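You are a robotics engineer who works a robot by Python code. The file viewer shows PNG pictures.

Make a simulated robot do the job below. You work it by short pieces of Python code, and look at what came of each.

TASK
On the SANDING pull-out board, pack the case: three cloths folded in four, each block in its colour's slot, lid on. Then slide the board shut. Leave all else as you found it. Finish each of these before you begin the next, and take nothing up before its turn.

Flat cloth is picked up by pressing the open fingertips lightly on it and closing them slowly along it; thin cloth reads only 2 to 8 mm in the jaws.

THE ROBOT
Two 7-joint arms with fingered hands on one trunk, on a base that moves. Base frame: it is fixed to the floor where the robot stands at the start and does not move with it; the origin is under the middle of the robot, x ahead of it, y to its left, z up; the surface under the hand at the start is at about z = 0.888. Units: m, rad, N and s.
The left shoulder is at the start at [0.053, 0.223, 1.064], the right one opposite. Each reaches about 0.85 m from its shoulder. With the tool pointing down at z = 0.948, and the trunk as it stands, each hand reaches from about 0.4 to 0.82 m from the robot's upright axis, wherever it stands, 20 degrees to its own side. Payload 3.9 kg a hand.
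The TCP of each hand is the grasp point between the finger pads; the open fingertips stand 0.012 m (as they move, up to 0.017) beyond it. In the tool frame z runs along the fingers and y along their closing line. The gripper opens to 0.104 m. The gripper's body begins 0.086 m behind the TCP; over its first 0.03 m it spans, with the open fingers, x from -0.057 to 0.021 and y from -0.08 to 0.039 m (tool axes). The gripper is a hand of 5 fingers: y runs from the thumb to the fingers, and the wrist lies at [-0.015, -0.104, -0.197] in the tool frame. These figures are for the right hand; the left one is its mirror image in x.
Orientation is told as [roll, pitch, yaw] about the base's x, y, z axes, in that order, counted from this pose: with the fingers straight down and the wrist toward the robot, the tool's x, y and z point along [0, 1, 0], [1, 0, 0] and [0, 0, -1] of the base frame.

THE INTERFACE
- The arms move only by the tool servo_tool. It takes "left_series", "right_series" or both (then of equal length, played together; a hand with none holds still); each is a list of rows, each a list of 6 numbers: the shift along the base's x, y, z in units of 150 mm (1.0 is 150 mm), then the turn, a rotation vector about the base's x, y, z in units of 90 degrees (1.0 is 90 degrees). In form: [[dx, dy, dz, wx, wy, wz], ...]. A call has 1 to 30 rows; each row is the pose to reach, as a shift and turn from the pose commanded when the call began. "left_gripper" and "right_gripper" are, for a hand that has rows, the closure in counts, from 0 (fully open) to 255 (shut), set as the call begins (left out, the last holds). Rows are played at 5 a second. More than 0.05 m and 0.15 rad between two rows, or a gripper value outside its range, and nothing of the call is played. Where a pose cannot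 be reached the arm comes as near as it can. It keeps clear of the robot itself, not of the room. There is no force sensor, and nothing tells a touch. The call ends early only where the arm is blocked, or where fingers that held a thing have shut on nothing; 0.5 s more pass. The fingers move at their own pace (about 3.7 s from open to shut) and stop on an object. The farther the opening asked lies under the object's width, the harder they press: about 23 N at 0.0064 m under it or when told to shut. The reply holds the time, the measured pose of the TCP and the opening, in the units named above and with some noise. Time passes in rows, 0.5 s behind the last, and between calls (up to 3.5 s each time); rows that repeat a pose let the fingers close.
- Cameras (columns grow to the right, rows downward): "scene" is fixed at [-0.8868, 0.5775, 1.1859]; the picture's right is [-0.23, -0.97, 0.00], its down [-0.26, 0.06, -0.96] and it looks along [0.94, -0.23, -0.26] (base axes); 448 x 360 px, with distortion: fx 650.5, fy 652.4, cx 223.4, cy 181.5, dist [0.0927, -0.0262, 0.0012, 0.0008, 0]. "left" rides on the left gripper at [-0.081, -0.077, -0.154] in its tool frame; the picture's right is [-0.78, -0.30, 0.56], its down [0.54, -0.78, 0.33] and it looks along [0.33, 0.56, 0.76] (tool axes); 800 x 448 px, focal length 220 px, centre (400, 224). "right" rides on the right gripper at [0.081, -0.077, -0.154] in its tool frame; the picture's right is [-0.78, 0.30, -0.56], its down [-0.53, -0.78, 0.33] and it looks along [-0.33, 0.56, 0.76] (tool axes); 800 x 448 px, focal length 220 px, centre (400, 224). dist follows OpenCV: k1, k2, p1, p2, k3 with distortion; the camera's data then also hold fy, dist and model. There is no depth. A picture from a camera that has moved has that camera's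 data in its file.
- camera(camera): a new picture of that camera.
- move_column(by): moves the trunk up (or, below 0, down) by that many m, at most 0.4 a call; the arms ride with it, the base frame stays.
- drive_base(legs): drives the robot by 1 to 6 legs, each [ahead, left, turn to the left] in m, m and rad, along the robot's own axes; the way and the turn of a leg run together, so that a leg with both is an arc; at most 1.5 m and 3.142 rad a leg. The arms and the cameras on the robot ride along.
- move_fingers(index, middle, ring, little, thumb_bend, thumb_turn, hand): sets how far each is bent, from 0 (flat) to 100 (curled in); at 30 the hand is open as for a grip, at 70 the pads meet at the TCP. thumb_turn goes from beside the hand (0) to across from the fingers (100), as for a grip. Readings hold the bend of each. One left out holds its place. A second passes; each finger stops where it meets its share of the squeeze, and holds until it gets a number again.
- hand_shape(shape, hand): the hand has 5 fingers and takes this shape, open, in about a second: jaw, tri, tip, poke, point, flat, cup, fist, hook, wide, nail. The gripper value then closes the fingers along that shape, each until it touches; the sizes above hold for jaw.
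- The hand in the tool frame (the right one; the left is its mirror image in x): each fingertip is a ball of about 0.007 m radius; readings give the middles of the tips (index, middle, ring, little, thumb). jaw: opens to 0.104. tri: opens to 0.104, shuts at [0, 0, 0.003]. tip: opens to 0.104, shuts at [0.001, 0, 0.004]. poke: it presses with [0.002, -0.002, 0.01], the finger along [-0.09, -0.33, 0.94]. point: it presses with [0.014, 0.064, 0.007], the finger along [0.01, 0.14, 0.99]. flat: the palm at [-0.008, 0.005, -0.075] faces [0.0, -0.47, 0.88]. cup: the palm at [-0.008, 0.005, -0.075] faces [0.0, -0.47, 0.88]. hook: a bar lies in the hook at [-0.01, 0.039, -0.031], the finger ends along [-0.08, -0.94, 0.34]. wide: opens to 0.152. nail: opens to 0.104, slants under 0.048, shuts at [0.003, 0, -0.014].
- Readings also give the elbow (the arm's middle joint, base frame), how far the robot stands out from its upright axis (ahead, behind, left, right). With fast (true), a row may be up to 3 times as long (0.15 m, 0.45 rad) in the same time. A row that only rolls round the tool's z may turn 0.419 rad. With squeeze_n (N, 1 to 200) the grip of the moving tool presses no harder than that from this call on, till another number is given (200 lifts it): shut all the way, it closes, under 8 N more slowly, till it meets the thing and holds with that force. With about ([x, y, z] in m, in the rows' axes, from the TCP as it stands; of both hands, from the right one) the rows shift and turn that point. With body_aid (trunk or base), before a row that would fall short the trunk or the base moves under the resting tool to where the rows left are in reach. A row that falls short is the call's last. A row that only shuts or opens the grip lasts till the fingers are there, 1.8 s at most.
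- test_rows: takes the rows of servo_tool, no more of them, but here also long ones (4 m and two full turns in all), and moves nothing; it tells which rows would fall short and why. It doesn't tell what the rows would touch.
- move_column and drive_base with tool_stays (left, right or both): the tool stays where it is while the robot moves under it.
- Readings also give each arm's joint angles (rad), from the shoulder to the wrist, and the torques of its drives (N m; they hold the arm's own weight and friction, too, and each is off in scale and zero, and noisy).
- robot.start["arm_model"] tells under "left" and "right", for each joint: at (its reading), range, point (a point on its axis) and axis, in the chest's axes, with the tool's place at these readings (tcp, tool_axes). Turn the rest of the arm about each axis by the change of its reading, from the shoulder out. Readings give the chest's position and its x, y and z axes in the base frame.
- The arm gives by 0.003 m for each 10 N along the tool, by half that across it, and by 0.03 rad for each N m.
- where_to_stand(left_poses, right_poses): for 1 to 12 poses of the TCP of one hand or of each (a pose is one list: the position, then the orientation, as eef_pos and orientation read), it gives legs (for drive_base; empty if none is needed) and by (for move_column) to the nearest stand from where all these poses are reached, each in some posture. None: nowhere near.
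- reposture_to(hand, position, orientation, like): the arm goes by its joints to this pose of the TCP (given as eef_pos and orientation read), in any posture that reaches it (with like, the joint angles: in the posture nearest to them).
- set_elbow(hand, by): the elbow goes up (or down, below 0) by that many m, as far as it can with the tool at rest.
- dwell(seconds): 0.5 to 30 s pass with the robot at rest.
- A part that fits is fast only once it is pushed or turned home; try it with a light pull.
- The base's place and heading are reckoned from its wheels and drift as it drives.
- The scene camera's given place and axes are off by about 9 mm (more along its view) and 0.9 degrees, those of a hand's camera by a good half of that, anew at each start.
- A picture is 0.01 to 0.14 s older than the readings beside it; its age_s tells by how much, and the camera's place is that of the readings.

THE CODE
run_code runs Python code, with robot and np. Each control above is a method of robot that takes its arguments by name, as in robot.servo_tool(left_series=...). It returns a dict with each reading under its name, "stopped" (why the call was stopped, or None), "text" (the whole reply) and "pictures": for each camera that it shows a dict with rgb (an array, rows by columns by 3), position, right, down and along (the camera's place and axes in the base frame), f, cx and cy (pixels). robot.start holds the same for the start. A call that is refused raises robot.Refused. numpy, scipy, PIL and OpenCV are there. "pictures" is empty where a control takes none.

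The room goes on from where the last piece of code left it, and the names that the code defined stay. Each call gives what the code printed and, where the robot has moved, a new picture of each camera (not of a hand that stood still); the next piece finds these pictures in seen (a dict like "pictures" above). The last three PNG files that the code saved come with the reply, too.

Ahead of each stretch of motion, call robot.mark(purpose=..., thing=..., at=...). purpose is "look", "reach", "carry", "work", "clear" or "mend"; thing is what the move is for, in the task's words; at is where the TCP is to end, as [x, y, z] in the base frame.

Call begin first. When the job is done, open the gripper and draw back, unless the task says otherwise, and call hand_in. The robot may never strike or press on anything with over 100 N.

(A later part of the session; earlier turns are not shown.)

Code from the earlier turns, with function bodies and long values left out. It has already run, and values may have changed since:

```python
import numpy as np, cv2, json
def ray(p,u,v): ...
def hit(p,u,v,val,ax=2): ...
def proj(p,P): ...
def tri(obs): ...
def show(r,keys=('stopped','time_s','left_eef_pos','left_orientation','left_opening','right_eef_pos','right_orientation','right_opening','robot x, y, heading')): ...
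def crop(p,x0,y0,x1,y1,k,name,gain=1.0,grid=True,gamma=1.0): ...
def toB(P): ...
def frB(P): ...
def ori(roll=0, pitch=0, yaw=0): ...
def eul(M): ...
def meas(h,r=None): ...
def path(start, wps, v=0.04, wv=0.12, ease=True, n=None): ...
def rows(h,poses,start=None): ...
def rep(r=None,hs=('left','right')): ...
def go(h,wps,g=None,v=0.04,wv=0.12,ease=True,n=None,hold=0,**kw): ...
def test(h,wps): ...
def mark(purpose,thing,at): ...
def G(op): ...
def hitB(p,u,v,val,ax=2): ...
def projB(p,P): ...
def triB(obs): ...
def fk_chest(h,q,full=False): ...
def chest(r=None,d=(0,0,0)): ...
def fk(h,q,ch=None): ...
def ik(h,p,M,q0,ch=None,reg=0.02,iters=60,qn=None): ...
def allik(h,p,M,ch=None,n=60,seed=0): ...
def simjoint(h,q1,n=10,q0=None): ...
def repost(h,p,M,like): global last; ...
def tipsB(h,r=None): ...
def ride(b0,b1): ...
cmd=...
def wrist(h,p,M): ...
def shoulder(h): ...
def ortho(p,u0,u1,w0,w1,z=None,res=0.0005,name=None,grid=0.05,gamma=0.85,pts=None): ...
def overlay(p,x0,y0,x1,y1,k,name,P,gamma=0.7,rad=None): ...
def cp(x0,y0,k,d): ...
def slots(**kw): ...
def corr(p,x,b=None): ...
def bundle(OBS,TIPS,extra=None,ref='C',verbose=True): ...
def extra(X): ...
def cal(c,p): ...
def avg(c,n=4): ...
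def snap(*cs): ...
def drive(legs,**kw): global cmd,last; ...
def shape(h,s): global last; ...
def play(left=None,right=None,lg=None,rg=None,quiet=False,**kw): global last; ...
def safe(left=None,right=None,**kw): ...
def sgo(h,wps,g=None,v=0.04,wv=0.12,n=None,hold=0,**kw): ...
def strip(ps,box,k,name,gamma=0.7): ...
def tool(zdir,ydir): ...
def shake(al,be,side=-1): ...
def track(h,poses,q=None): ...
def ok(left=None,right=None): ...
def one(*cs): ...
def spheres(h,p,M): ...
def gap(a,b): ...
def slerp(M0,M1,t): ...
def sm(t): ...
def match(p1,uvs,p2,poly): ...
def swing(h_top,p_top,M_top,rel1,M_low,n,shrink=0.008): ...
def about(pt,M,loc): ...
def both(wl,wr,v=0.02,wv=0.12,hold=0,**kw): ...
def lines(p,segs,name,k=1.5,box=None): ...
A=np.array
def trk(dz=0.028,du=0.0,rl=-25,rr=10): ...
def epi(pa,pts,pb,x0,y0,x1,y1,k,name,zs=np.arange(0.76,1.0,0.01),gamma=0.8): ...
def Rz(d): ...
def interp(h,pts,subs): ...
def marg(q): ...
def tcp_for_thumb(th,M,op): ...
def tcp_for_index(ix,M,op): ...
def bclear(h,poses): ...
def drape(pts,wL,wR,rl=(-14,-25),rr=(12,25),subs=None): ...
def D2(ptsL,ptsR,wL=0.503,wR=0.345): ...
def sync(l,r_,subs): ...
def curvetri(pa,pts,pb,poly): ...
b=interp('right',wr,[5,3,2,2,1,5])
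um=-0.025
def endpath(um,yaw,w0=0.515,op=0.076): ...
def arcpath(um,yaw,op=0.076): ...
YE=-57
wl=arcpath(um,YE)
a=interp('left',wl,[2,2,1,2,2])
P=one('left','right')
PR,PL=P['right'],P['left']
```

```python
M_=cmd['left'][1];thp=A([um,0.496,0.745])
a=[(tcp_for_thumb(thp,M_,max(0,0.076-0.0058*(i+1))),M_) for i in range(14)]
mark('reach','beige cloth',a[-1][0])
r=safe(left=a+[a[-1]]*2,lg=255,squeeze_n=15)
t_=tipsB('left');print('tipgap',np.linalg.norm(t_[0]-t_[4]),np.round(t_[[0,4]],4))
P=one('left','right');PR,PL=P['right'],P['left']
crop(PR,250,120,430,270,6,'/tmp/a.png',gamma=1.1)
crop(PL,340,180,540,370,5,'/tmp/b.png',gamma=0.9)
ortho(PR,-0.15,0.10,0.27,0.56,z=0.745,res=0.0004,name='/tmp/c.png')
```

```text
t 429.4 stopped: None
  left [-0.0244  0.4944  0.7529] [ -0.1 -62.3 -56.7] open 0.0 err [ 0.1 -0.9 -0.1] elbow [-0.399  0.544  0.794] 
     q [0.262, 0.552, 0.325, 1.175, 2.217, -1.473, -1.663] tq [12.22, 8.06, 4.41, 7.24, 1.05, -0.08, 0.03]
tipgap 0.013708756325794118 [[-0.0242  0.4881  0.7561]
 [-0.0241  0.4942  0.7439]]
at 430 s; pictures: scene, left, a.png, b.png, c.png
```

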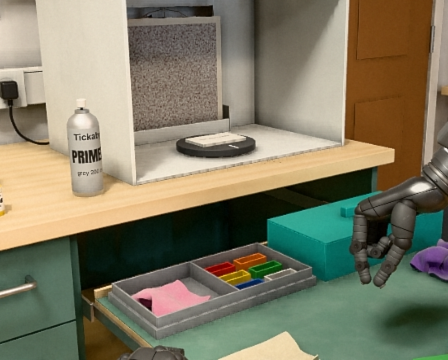

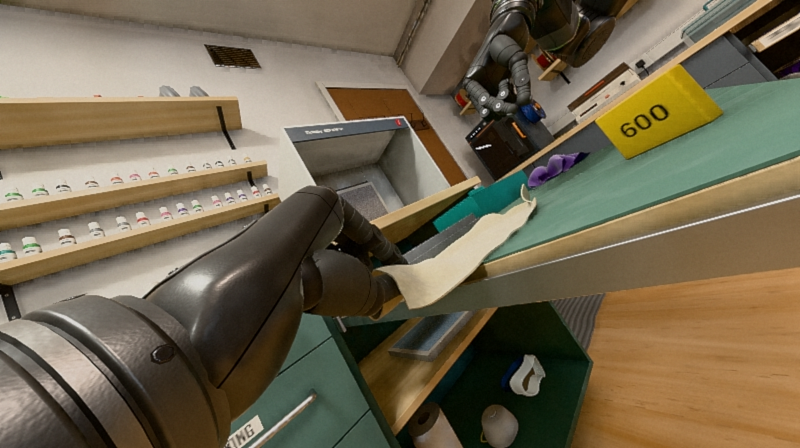

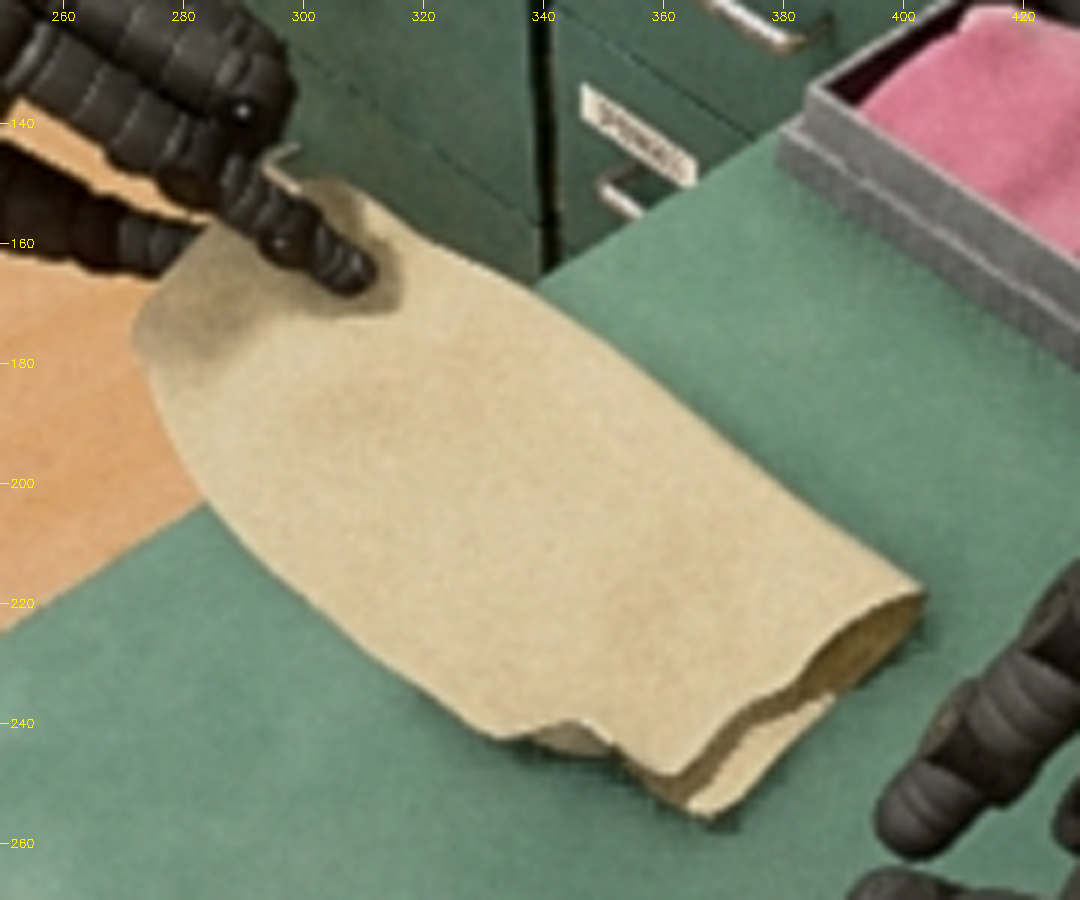

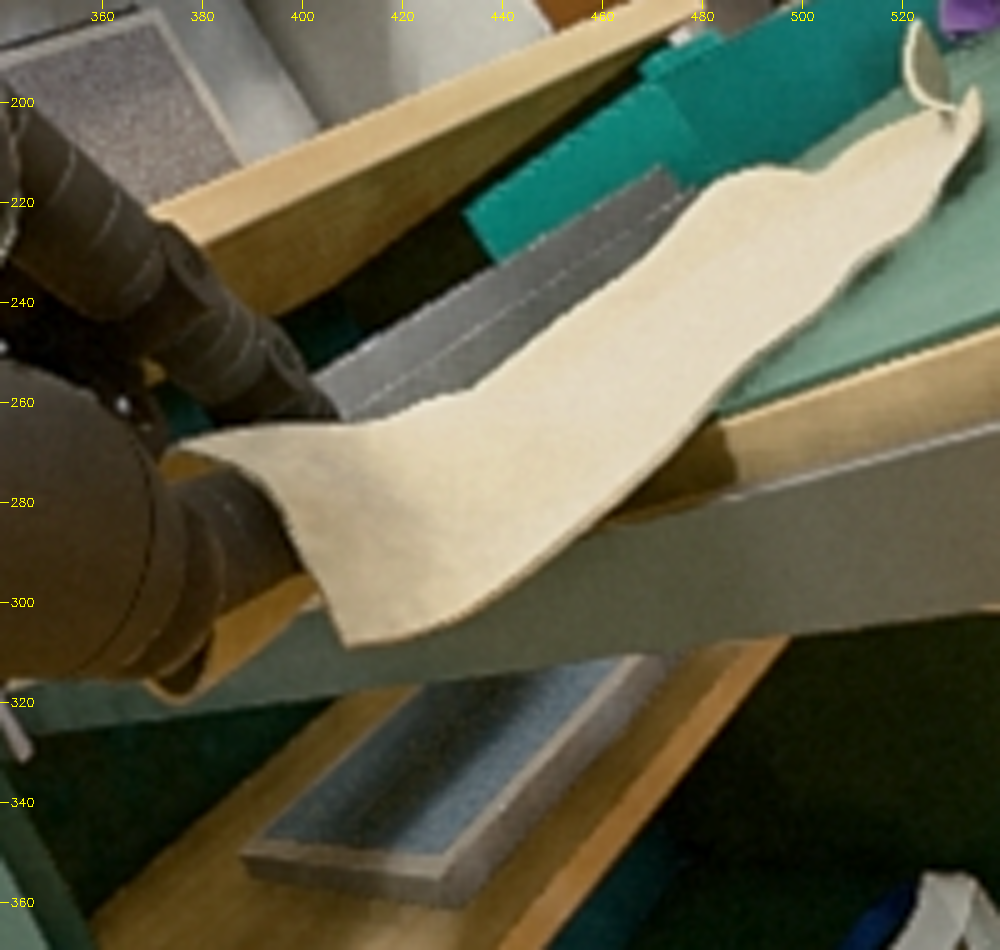

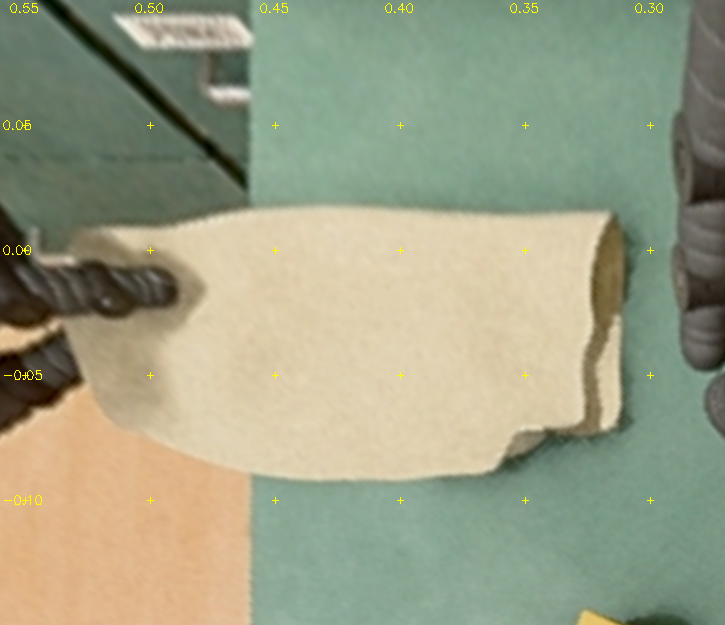

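```python
def LW(pts,u): return [(A([u,w,z]),ori(0,p,y)) for w,z,p,y in pts]
dr=LW([(0.525,0.771,-58,-57),(0.55,0.80,-45,-60)],-0.026)
fl=LW([(0.53,0.815,-22,-68),(0.50,0.818,3,-88),(0.472,0.805,18,-110),(0.448,0.785,28,-112),(0.43,0.764,32,-110)],-0.026)
a=interp('left',dr+fl,[3,3,4,5,4,2,2]);print(ok(left=a)[:300],min(gap(x,cmd['right']) for x in a))
a=interp('left',dr,[4,4])
mark('work','beige cloth',dr[-1][0])
r=safe(left=a)
P=one('left','right');PR,PL=P['right'],P['left']
crop(PR,220,90,400,240,6,'/tmp/a.png',gamma=1.1)
ortho(PR,-0.15,0.10,0.32,0.58,z=0.738,res=0.0004,name='/tmp/c.png')
```

```text
OK 0.08948981420104969
t 431.7 stopped: None
  left [-0.0265  0.5491  0.7999] [  0.3 -45.  -59.9] open 0.0 err [-0.5 -0.9 -0.1] elbow [-0.395  0.608  0.849] 
     q [0.305, 0.808, 0.265, 1.257, 2.128, -1.464, -1.449] tq [12.1, 10.57, 6.42, 6.32, 1.08, 0.15, -0.03]
at 432 s; pictures: scene, left, a.png, c.png
```

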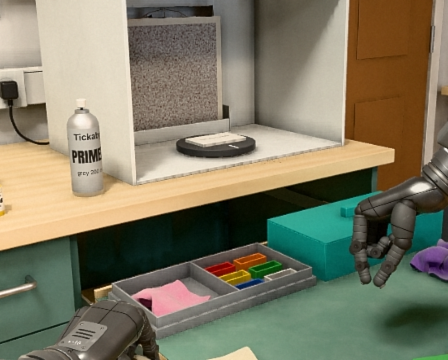

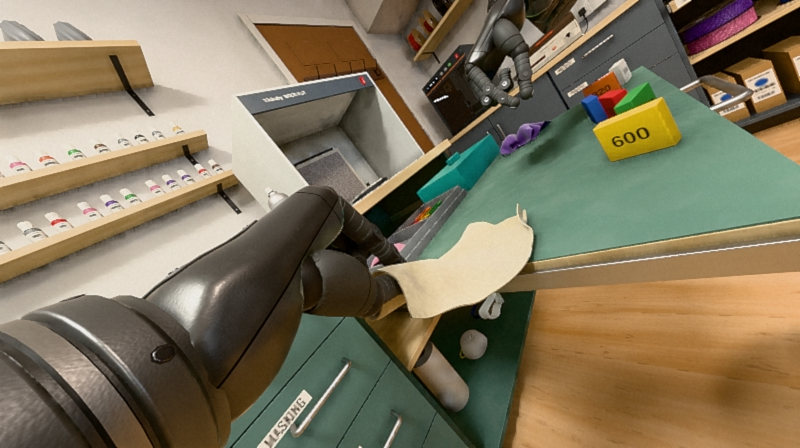

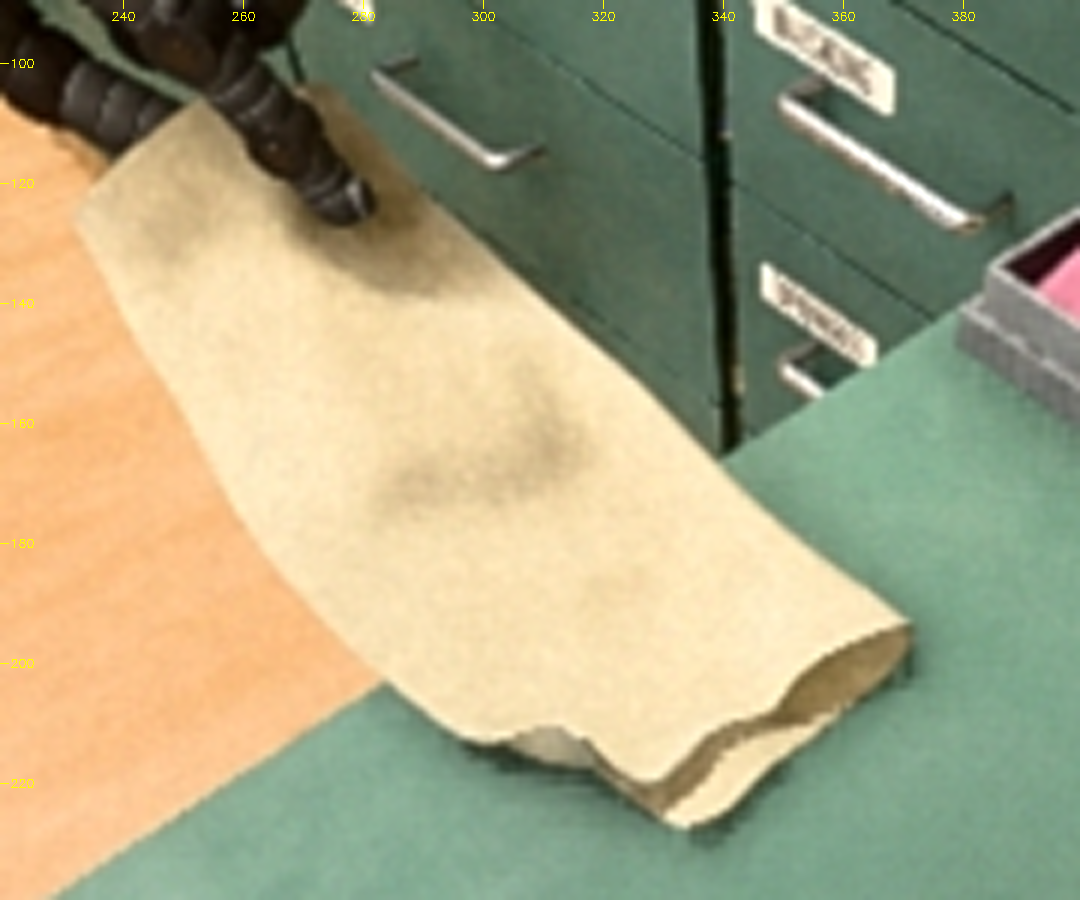

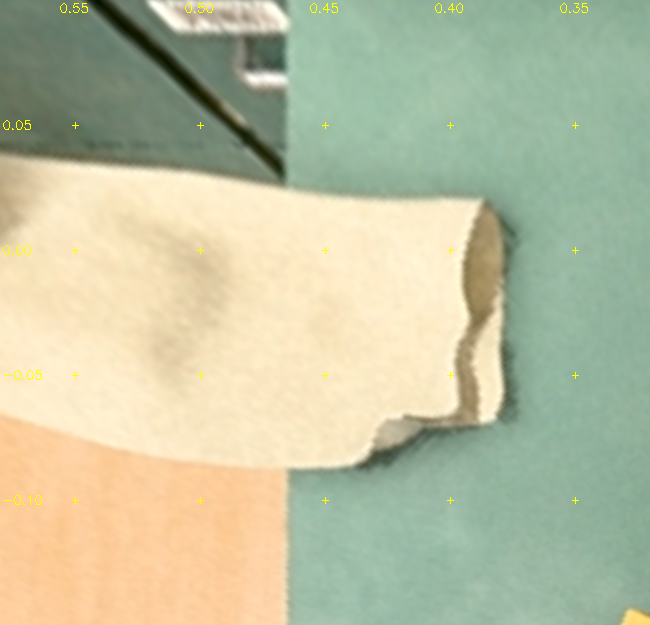

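```python
dr=LW([(0.571,0.803,-42,-60)],-0.026)
fl=LW([(0.55,0.818,-22,-66),(0.517,0.822,3,-88),(0.485,0.81,18,-110)],-0.026)
a=interp('left',dr+fl,[3,4,5,4]);print(ok(left=a)[:300])
mark('work','beige cloth',fl[-1][0])
r=safe(left=a)
P=one('left','right');PR,PL=P['right'],P['left']
crop(PR,220,90,400,240,6,'/tmp/a.png',gamma=1.1)
crop(PL,330,170,560,400,4,'/tmp/b.png',gamma=1.0)
ortho(PR,-0.15,0.10,0.32,0.58,z=0.735,res=0.0004,name='/tmp/c.png')
```

```text
OK
t 436.0 stopped: None
  left [-0.0262  0.4836  0.8103] [   0.1   18.  -110.2] open 0.0 err [-0.2 -1.4  0.3] elbow [-0.274  0.621  0.955] 
     q [1.08, 0.929, -0.731, 1.576, 1.529, -1.808, -1.396] tq [18.94, 4.35, 8.07, 2.46, 0.43, 0.07, -0.09]
at 436 s; pictures: scene, left, a.png, b.png, c.png
```

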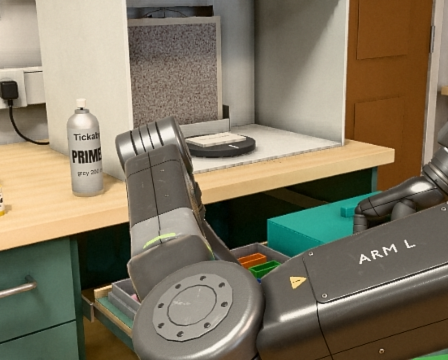

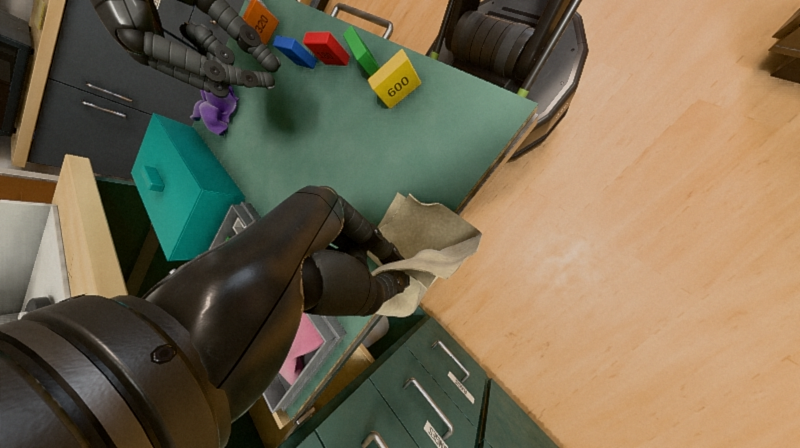

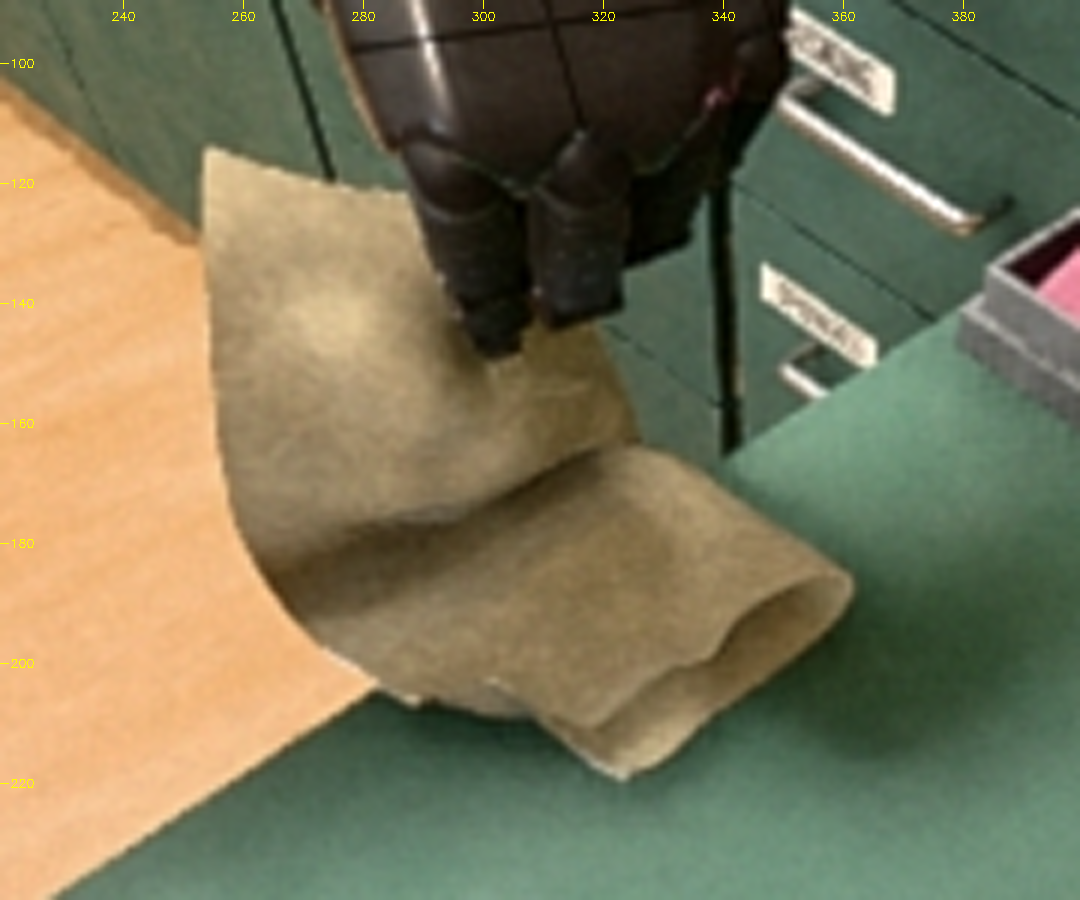

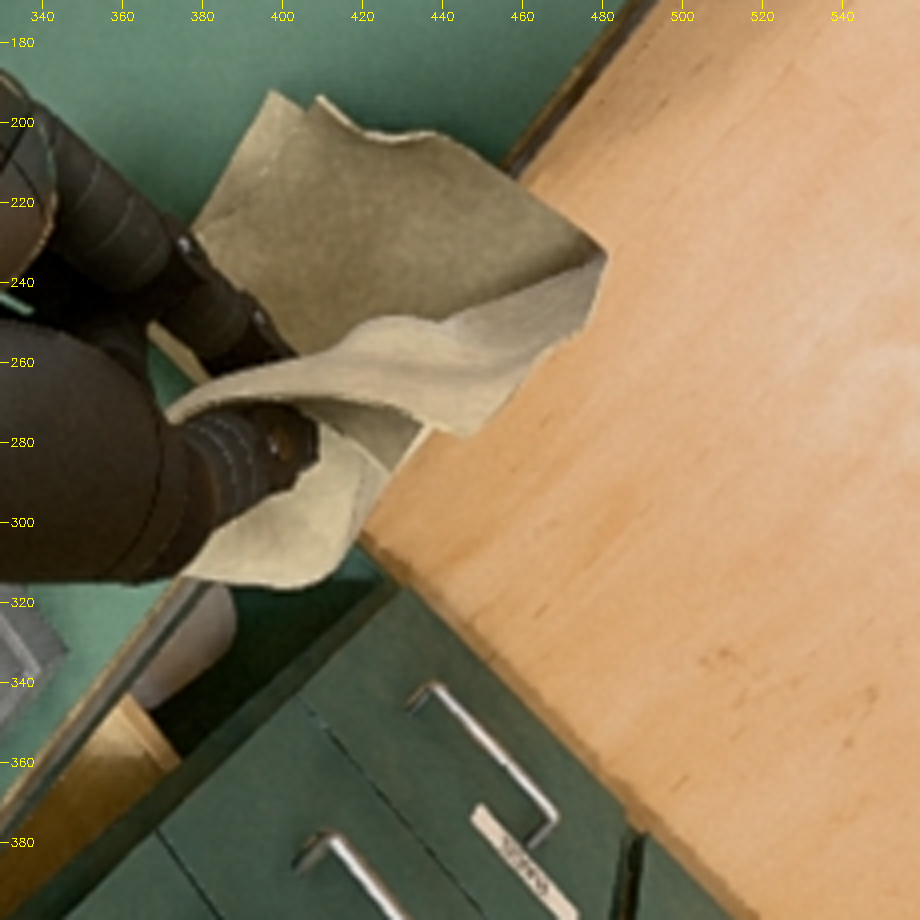

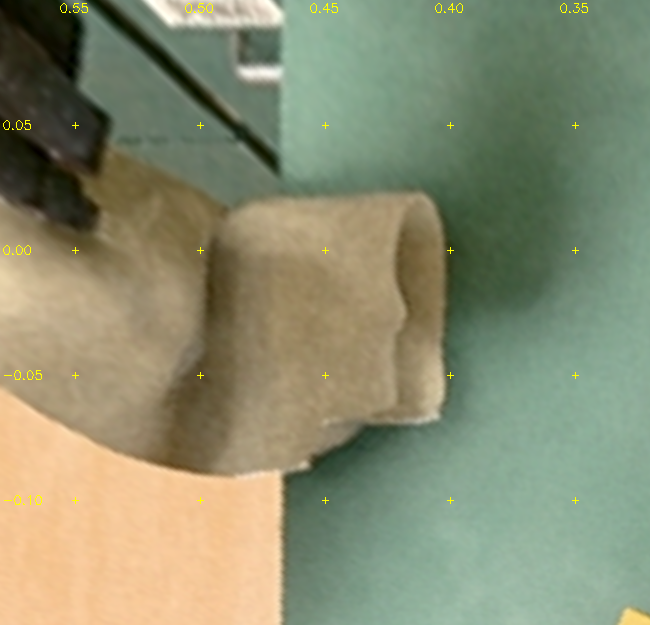

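```python
from scipy.spatial.transform import Rotation as Rot
Ms=ori(0,-62,-57)
for th_ in(100,110):
  for f_ in (1.0,0.6,0.0):
    Mi=Rot.from_euler('x',th_,degrees=True).as_matrix()@Ms
    Mf=slerp(ori(0,32,-110),Mi,f_)
    wl=[(A([-0.026,0.455,0.79]),slerp(cmd['left'][1],Mf,0.6)),(A([-0.026,0.433,0.764]),Mf)]
    a=interp('left',wl,[4,4]);C,R_=spheres('left',*a[-1])
    print(th_,f_,np.round(eul(Mf)),ok(left=a)[:120],round(gap(a[-1],cmd['right']),3),np.round(Mf@A([0.87,0,0.5]),2),np.round(Mf[:,2],2))
print(triB([(PR,253,114),(PL,448,278)]),triB([(PR,253,114),(PL,481,233)]))
```

```text
100 1.0 [ 40.  33. -72.] OK 0.08 [0.97 0.21 0.14] [ 0.48  0.59 -0.65]
100 0.6 [ 24.  35. -87.] OK 0.085 [ 0.99  0.11 -0.09] [ 0.38  0.54 -0.75]
100 0.0 [   0.   32. -110.] OK 0.092 [ 0.91 -0.05 -0.42] [ 0.18  0.5  -0.85]
110 1.0 [ 44.  42. -70.] OK 0.061 [0.97 0.19 0.18] [ 0.48  0.69 -0.54]
110 0.6 [ 24.  41. -88.] OK 0.075 [ 1.    0.1  -0.07] [ 0.39  0.61 -0.69]
110 0.0 [   0.   32. -110.] OK 0.092 [ 0.91 -0.05 -0.42] [ 0.18  0.5  -0.85]
(array([-0.0603,  0.5185,  0.8409]), array([1.4, 2.8])) (array([-0.0796,  0.5117,  0.8486]), array([16.3, 30.9]))
at 437 s; pictures: scene
```

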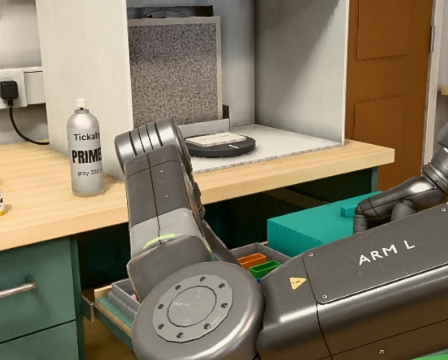

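```python
Mi=Rot.from_euler('x',110,degrees=True).as_matrix()@Ms
Mf=slerp(ori(0,32,-110),Mi,0.9)
wl=[(A([-0.026,0.457,0.792]),slerp(cmd['left'][1],Mf,0.7)),(A([-0.026,0.431,0.765]),Mf)]
a=interp('left',wl,[5,4]);C,R_=spheres('left',*a[-1]);print(np.round(C[:,2]-R_,3),np.round(eul(Mf)))
mark('work','beige cloth',wl[-1][0])
r=safe(left=a)
P=one('left','right');PR,PL=P['right'],P['left']
crop(PR,240,110,420,260,6,'/tmp/a.png',gamma=0.9)
crop(PL,330,170,560,400,4,'/tmp/b.png',gamma=0.9)
ortho(PR,-0.15,0.10,0.32,0.58,z=0.745,res=0.0004,name='/tmp/c.png')
```

```text
[0.754 0.754 0.786 0.764 0.813 0.804 0.854 0.9   0.84  0.866] [ 39.  42. -74.]
t 439.4 stopped: None
  left [-0.0265  0.4301  0.7647] [ 39.2  42.2 -74.6] open 0.0 err [-0.5 -0.9 -0.3] elbow [-0.299  0.615  0.911] 
     q [0.86, 0.904, -0.927, 2.135, 0.609, -1.562, -0.768] tq [15.75, 4.41, 7.63, 4.05, -0.34, 0.23, -0.05]
at 439 s; pictures: scene, left, a.png, b.png, c.png
```

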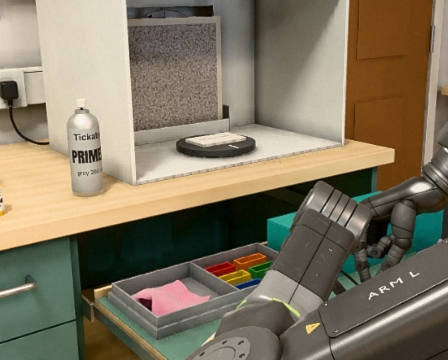

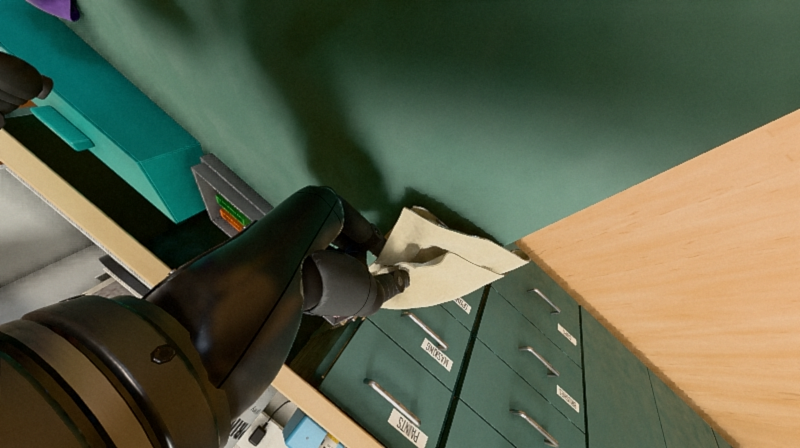

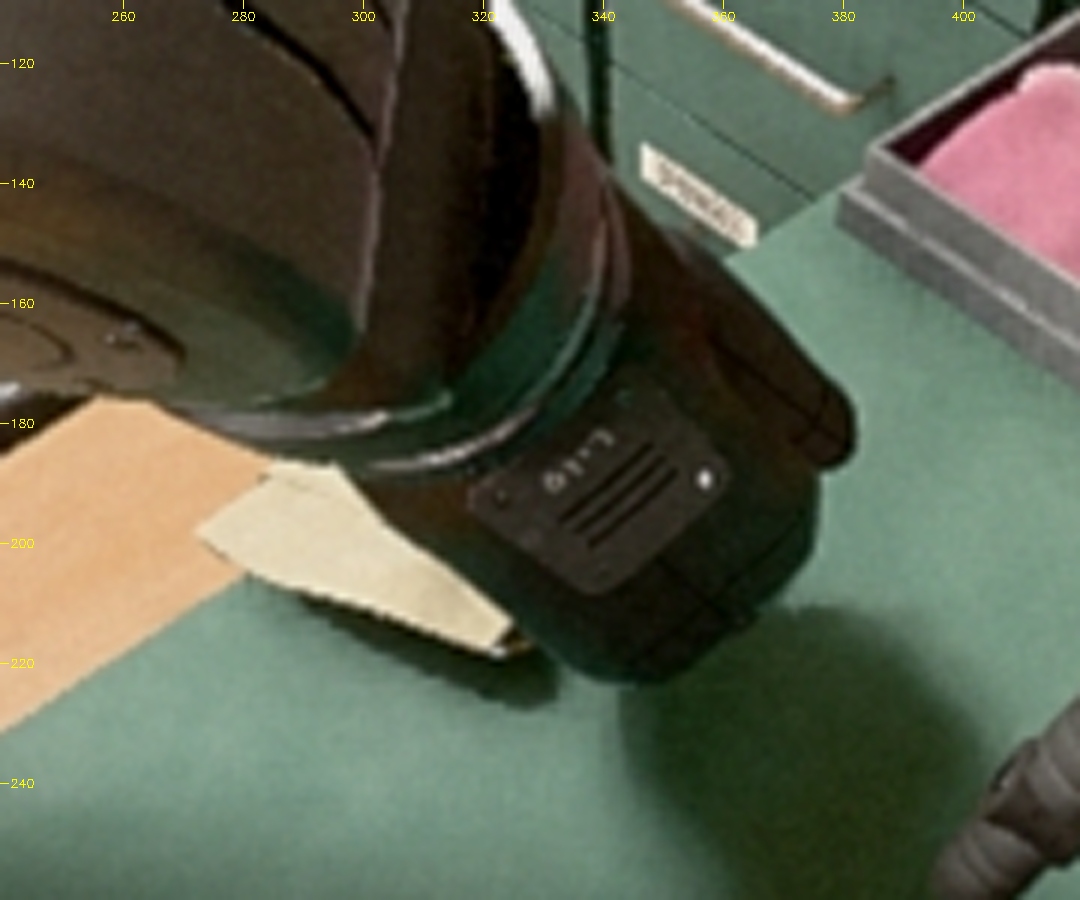

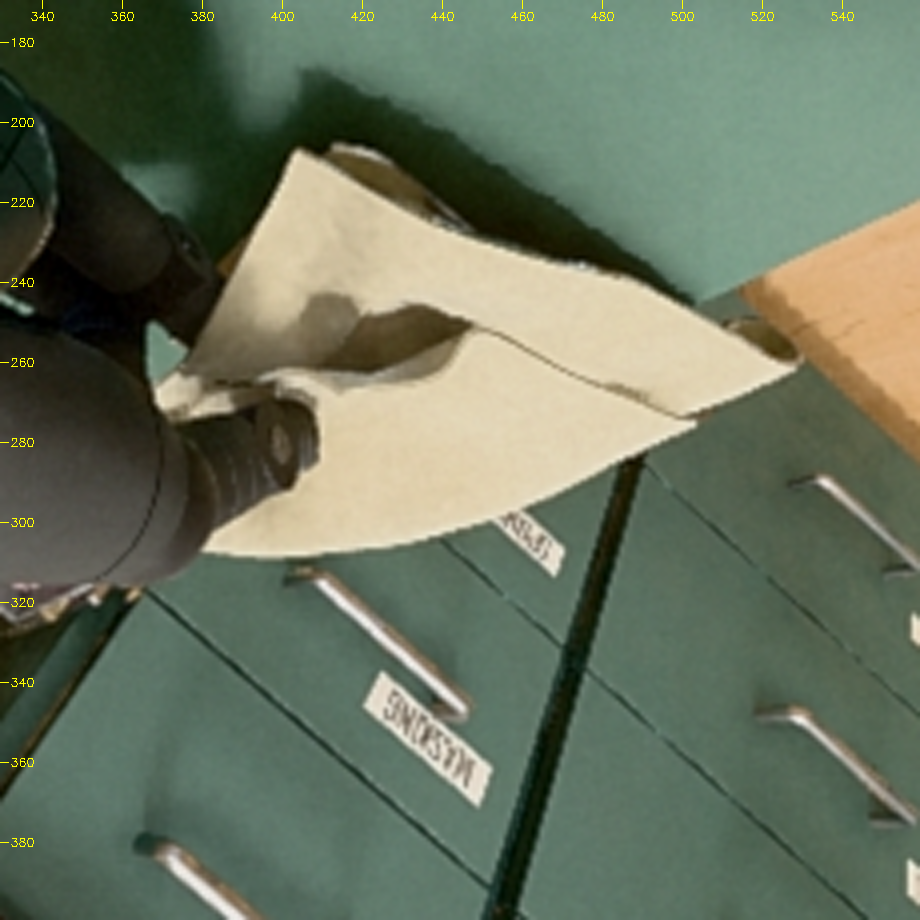

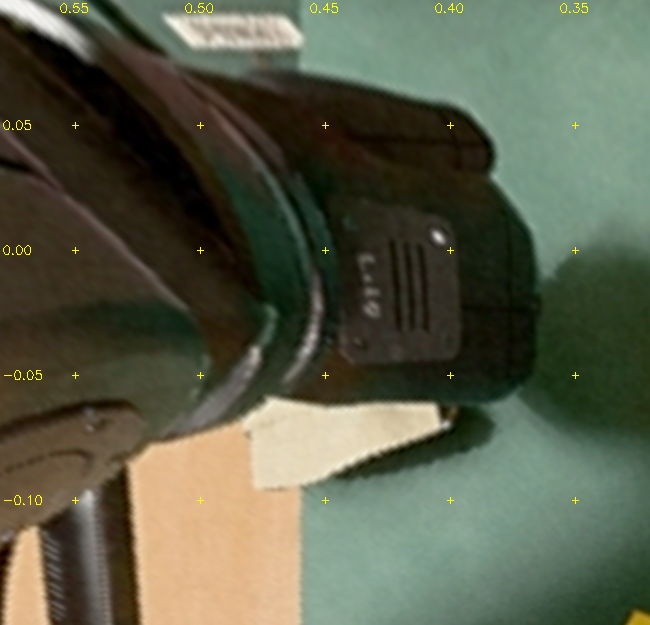

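```python
M1=slerp(Mf,ori(20,25,-80),0.5)
wl=[(A([-0.027,0.427,0.769]),Mf),(A([-0.03,0.395,0.772]),M1),(A([-0.033,0.372,0.78]),ori(20,25,-80)),(A([-0.035,0.385,0.83]),ori(15,5,-75)),(A([-0.04,0.47,0.86]),ori(10,-30,-70))]
a=interp('left',wl,[4,3,2,3,5]);print(ok(left=a)[:200],min(gap(x,cmd['right']) for x in a))
b=path(cmd['right'],[(A([-0.08,0.20,0.86]),ori(25,0,20))],n=8)
b=b+[b[-1]]*(len(a)-len(b));print(min(gap(x,y) for x,y in zip(a,b)))
```

```text
OK 0.03768214284889629
0.06619125823546969
at 439 s; pictures: scene
```

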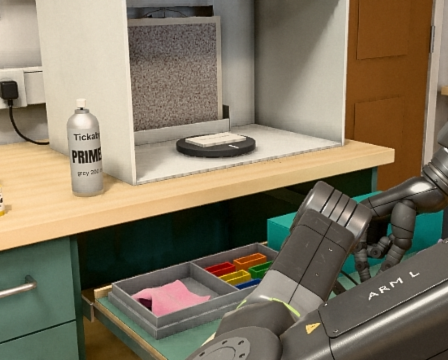

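```python
mark('clear','beige cloth',wl[-1][0])
r=safe(left=a,right=b,lg=G(0.026))
P=one('left','right');PR,PL=P['right'],P['left']
crop(PR,250,120,400,250,7,'/tmp/a.png',gamma=1.1)
ortho(PR,-0.15,0.10,0.32,0.58,z=0.748,res=0.0004,name='/tmp/b.png')
ortho(PL,-0.15,0.10,0.32,0.58,z=0.748,res=0.0004,name='/tmp/c.png')
```

```text
t 443.5 stopped: None
  left [-0.04    0.4692  0.8601] [ 10.3 -29.9 -70. ] open 0.0284 err [ 0.  -0.8  0.1] elbow [-0.42   0.655  0.911] 
     q [0.208, 1.063, 0.124, 1.765, 2.07, -1.133, -1.216] tq [12.39, 10.38, 7.77, 3.8, 0.74, 0.33, 0.07]
  right [-0.0788  0.2001  0.8601] [25.   0.2 19.8] open 0.0024 err [1.2 0.1 0.1] elbow [-0.169 -0.227  0.992] 
     q [1.449, 0.525, -1.398, 2.119, 0.883, -1.143, 1.433] tq [10.41, -0.65, 4.35, 1.8, -0.61, 0.54, -0.11]
at 443 s; pictures: scene, right, left, a.png, b.png, c.png
```

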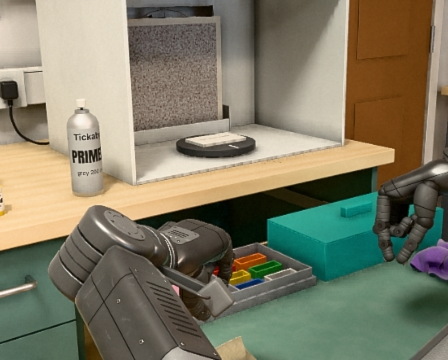

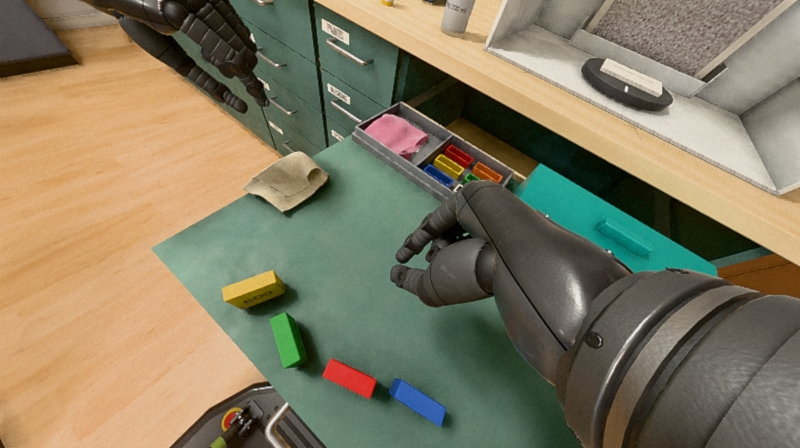

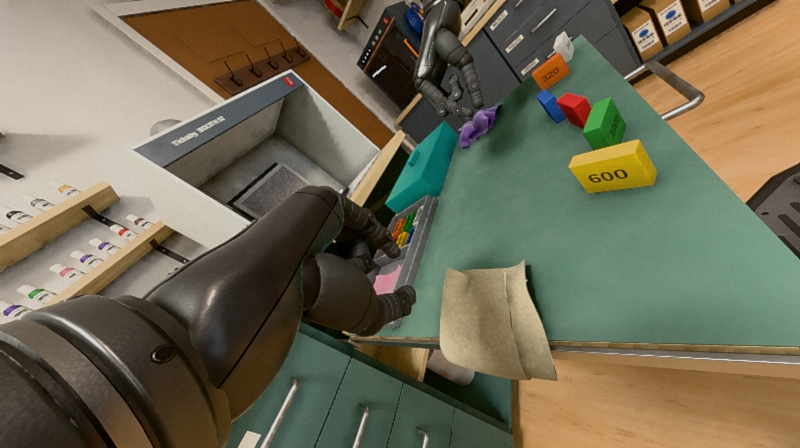

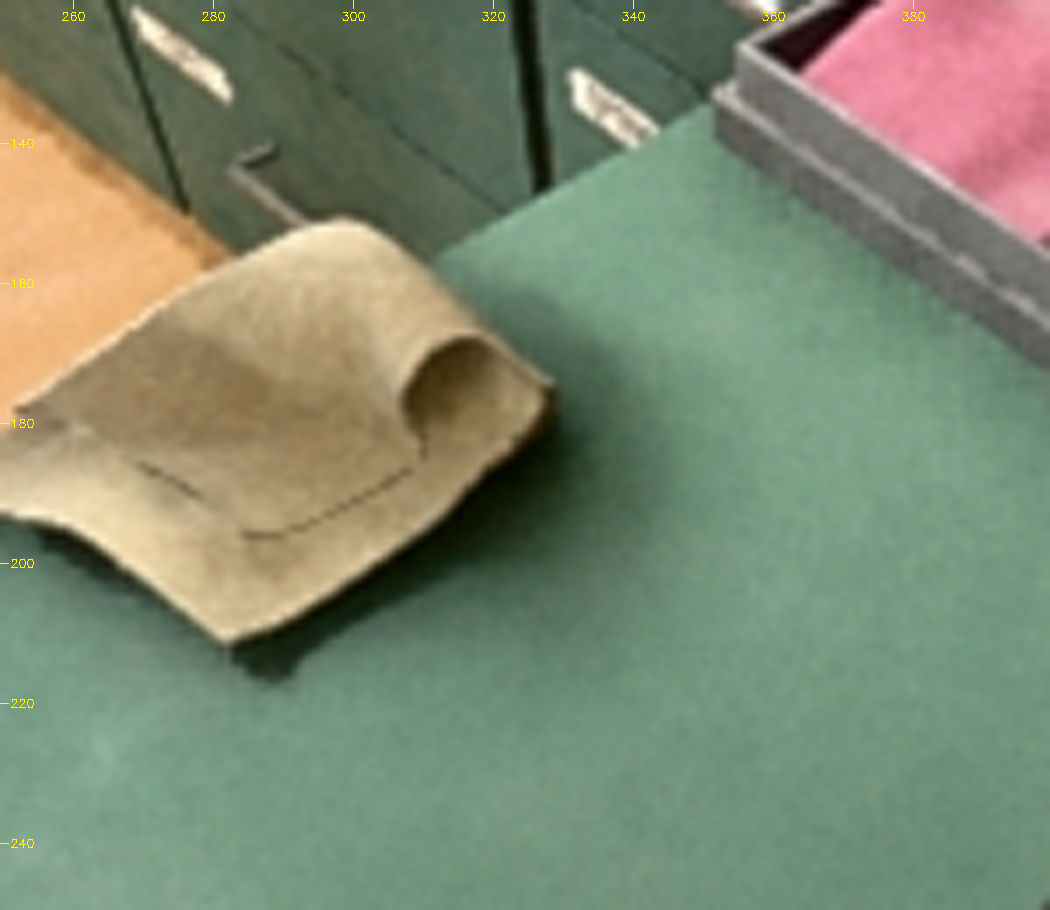

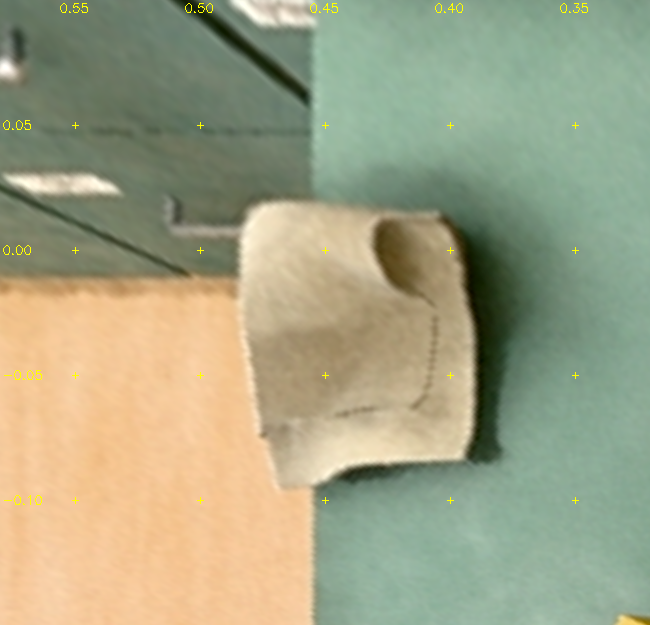

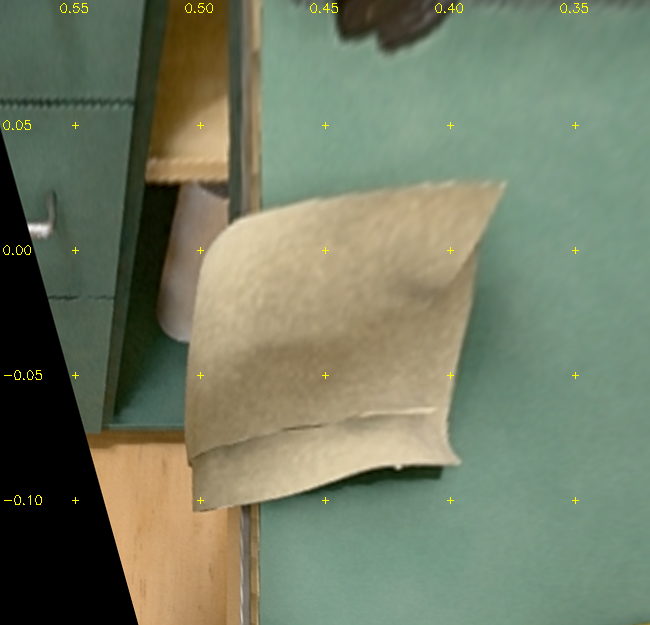

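```python
up=-0.037
def TH_(t_,M_,op=0.07): return (tcp_for_thumb(A(t_),M_,op),M_)
for Mp in [ori(22,-80,-87),ori(22,-80,-80),ori(22,-77,-82)]:
    Mq=ori(27,-66,-88)
    wl=[(A([-0.04,0.535,0.82]),slerp(cmd['left'][1],Mp,0.55)),TH_((up,0.52,0.705),Mp),TH_((up,0.4868,0.705),Mp),TH_((up,0.4868,0.745),slerp(Mp,Mq,0.5)),TH_((up,0.468,0.754),Mq)]
    a=interp('left',wl,[5,6,3,3,2]);print(np.round(Mp[:,2],2),np.round(Mp[:,1],2),ok(left=a)[:160])
```

```text
[ 0.42 -0.89 -0.16] [ 0.01 -0.17  0.98] OK
[ 0.53 -0.83 -0.16] [ 0.03 -0.17  0.98] OK
[ 0.5  -0.84 -0.21] [ 0.03 -0.22  0.97] OK
at 443 s; pictures: scene
```

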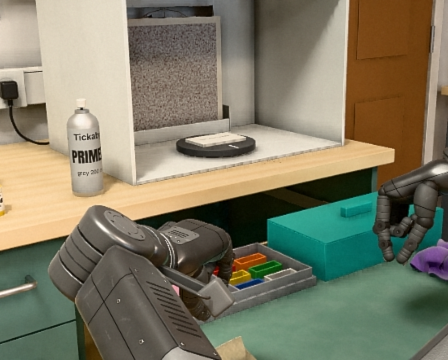

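```python
Mp=ori(22,-80,-85);Mq=ori(27,-66,-88)
wl=[(A([-0.04,0.535,0.82]),slerp(cmd['left'][1],Mp,0.55)),TH_((up,0.52,0.703),Mp)]
a=interp('left',wl,[5,6])
mark('reach','beige cloth',wl[-1][0])
r=safe(left=a,lg=G(0.07))
P=one('left','right');PR,PL=P['right'],P['left']
crop(PL,360,200,540,350,6,'/tmp/b.png',gamma=0.8)
overlay(PL,360,200,540,350,6,'/tmp/c.png',[A([u_,0.495,z_]) for u_ in(-0.09,-0.037,0.015) for z_ in(0.71,0.72,0.73,0.74,0.75)])
```

```text
t 446.3 stopped: None
  left [-0.0379  0.5148  0.7451] [ 22.1 -80.2 -84.8] open 0.0678 err [-0.1 -0.5 -0.2] elbow [-0.327  0.546  0.82 ] 
     q [0.538, 0.565, 0.187, 0.55, 2.433, -1.932, -1.962] tq [15.83, 7.81, 2.56, 6.08, 0.77, -0.27, -0.04]
at 446 s; pictures: scene, left, b.png, c.png
```

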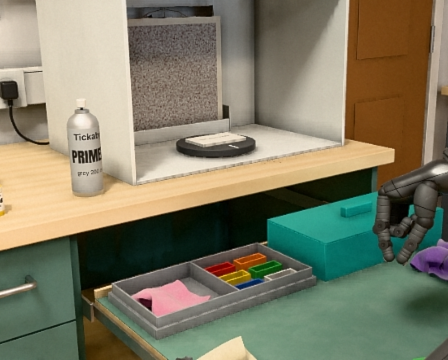

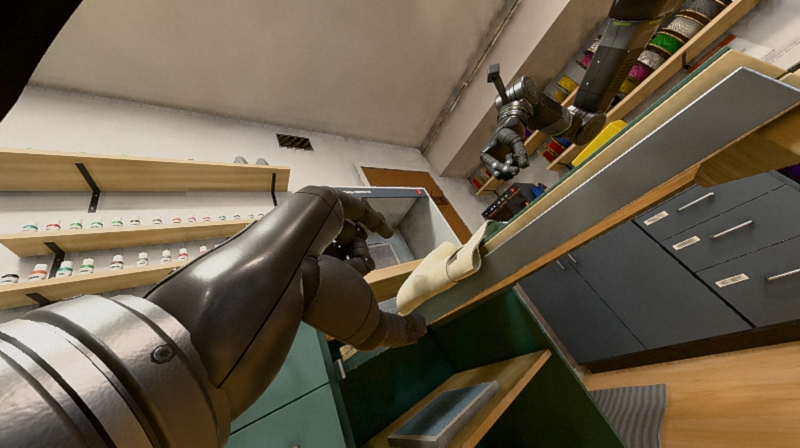

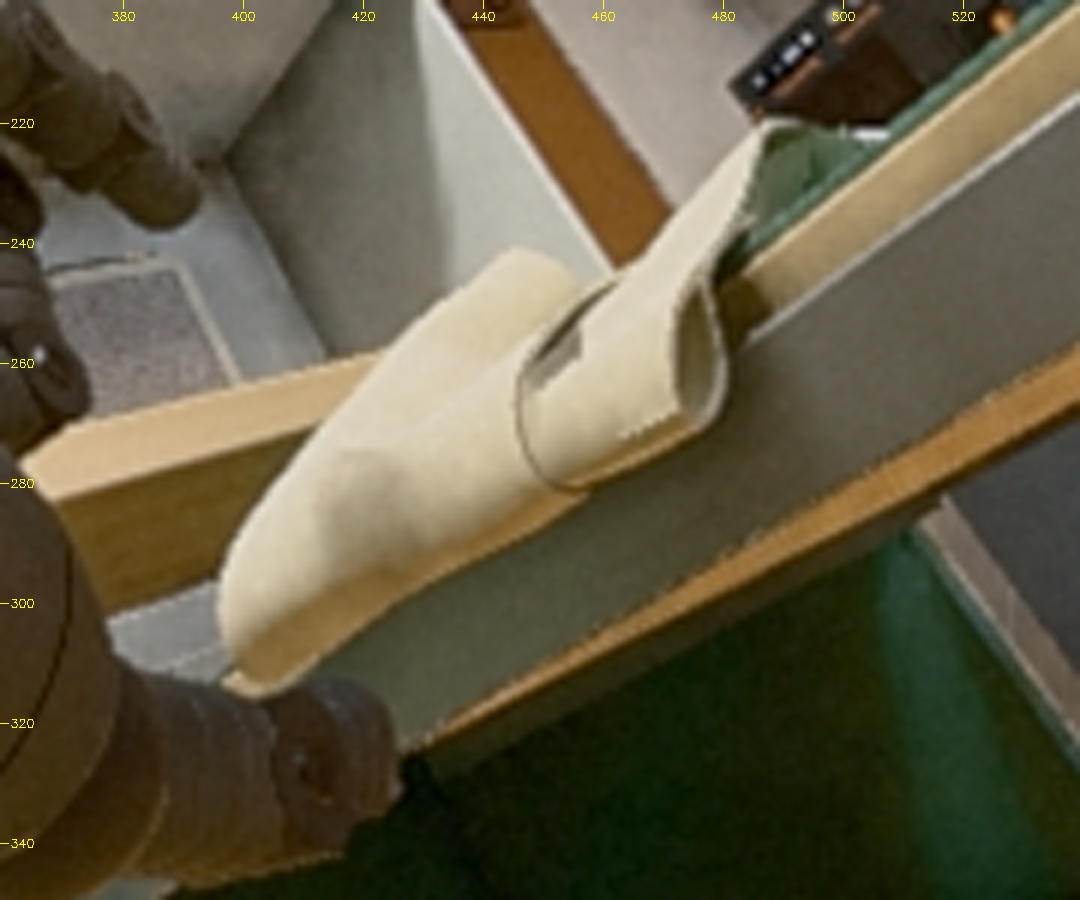

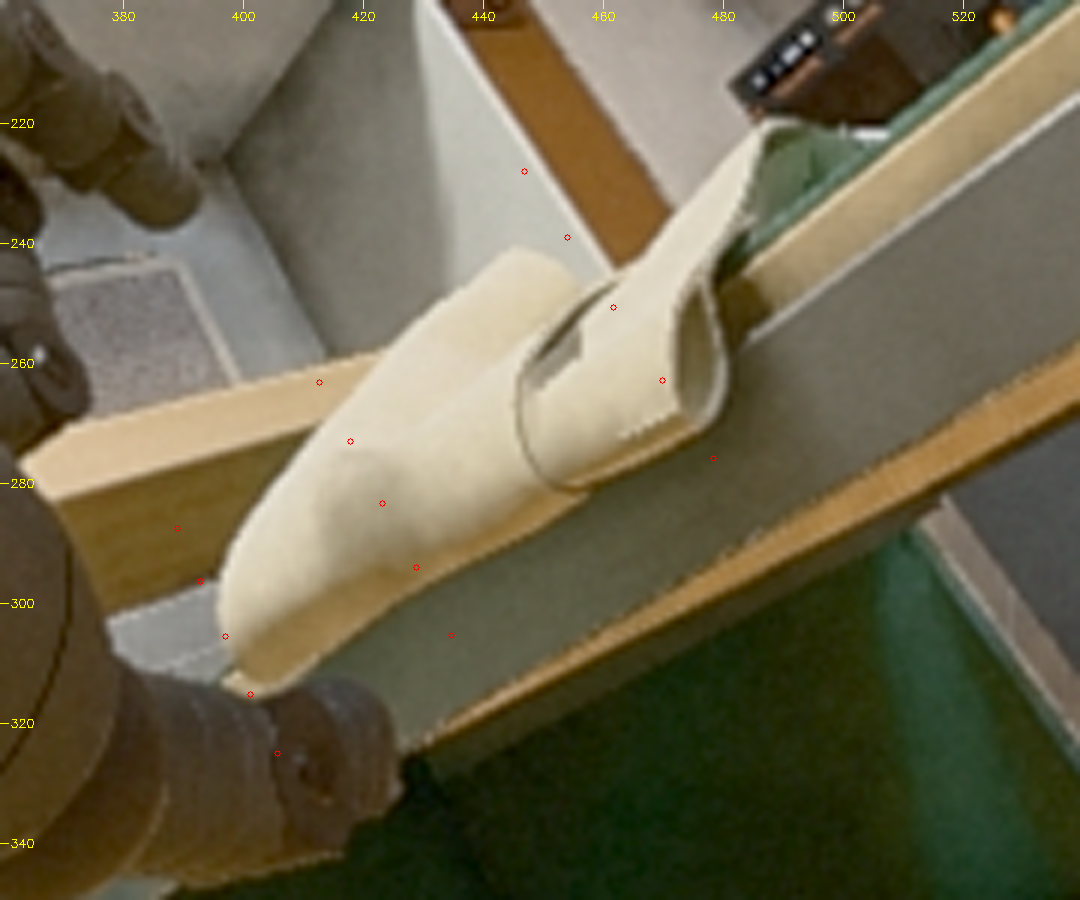

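```python
wl=[TH_((up,0.4872,0.702),Mp),TH_((up,0.4872,0.745),slerp(Mp,Mq,0.5)),TH_((up,0.470,0.752),Mq)]
a=interp('left',wl,[3,5,3])
mark('reach','beige cloth',wl[-1][0])
r=safe(left=a)
P=one('left','right');PR,PL=P['right'],P['left']
crop(PR,230,110,380,240,7,'/tmp/a.png',gamma=1.1)
crop(PL,360,200,540,370,6,'/tmp/b.png',gamma=0.8)
print(np.round(tipsB('left')[[0,4]],4))
```

```text
t 448.8 stopped: None
  left [-0.038   0.4544  0.792 ] [ 27.  -66.  -88.1] open 0.0678 err [-0.2 -0.7  0.1] elbow [-0.404  0.552  0.798] 
     q [0.243, 0.585, 0.222, 1.288, 2.379, -1.494, -1.815] tq [11.33, 8.34, 4.67, 6.45, 0.98, -0.03, 0.05]
[[-0.0351  0.4343  0.8292]
 [-0.0372  0.4699  0.7523]]
at 449 s; pictures: scene, left, a.png, b.png
```

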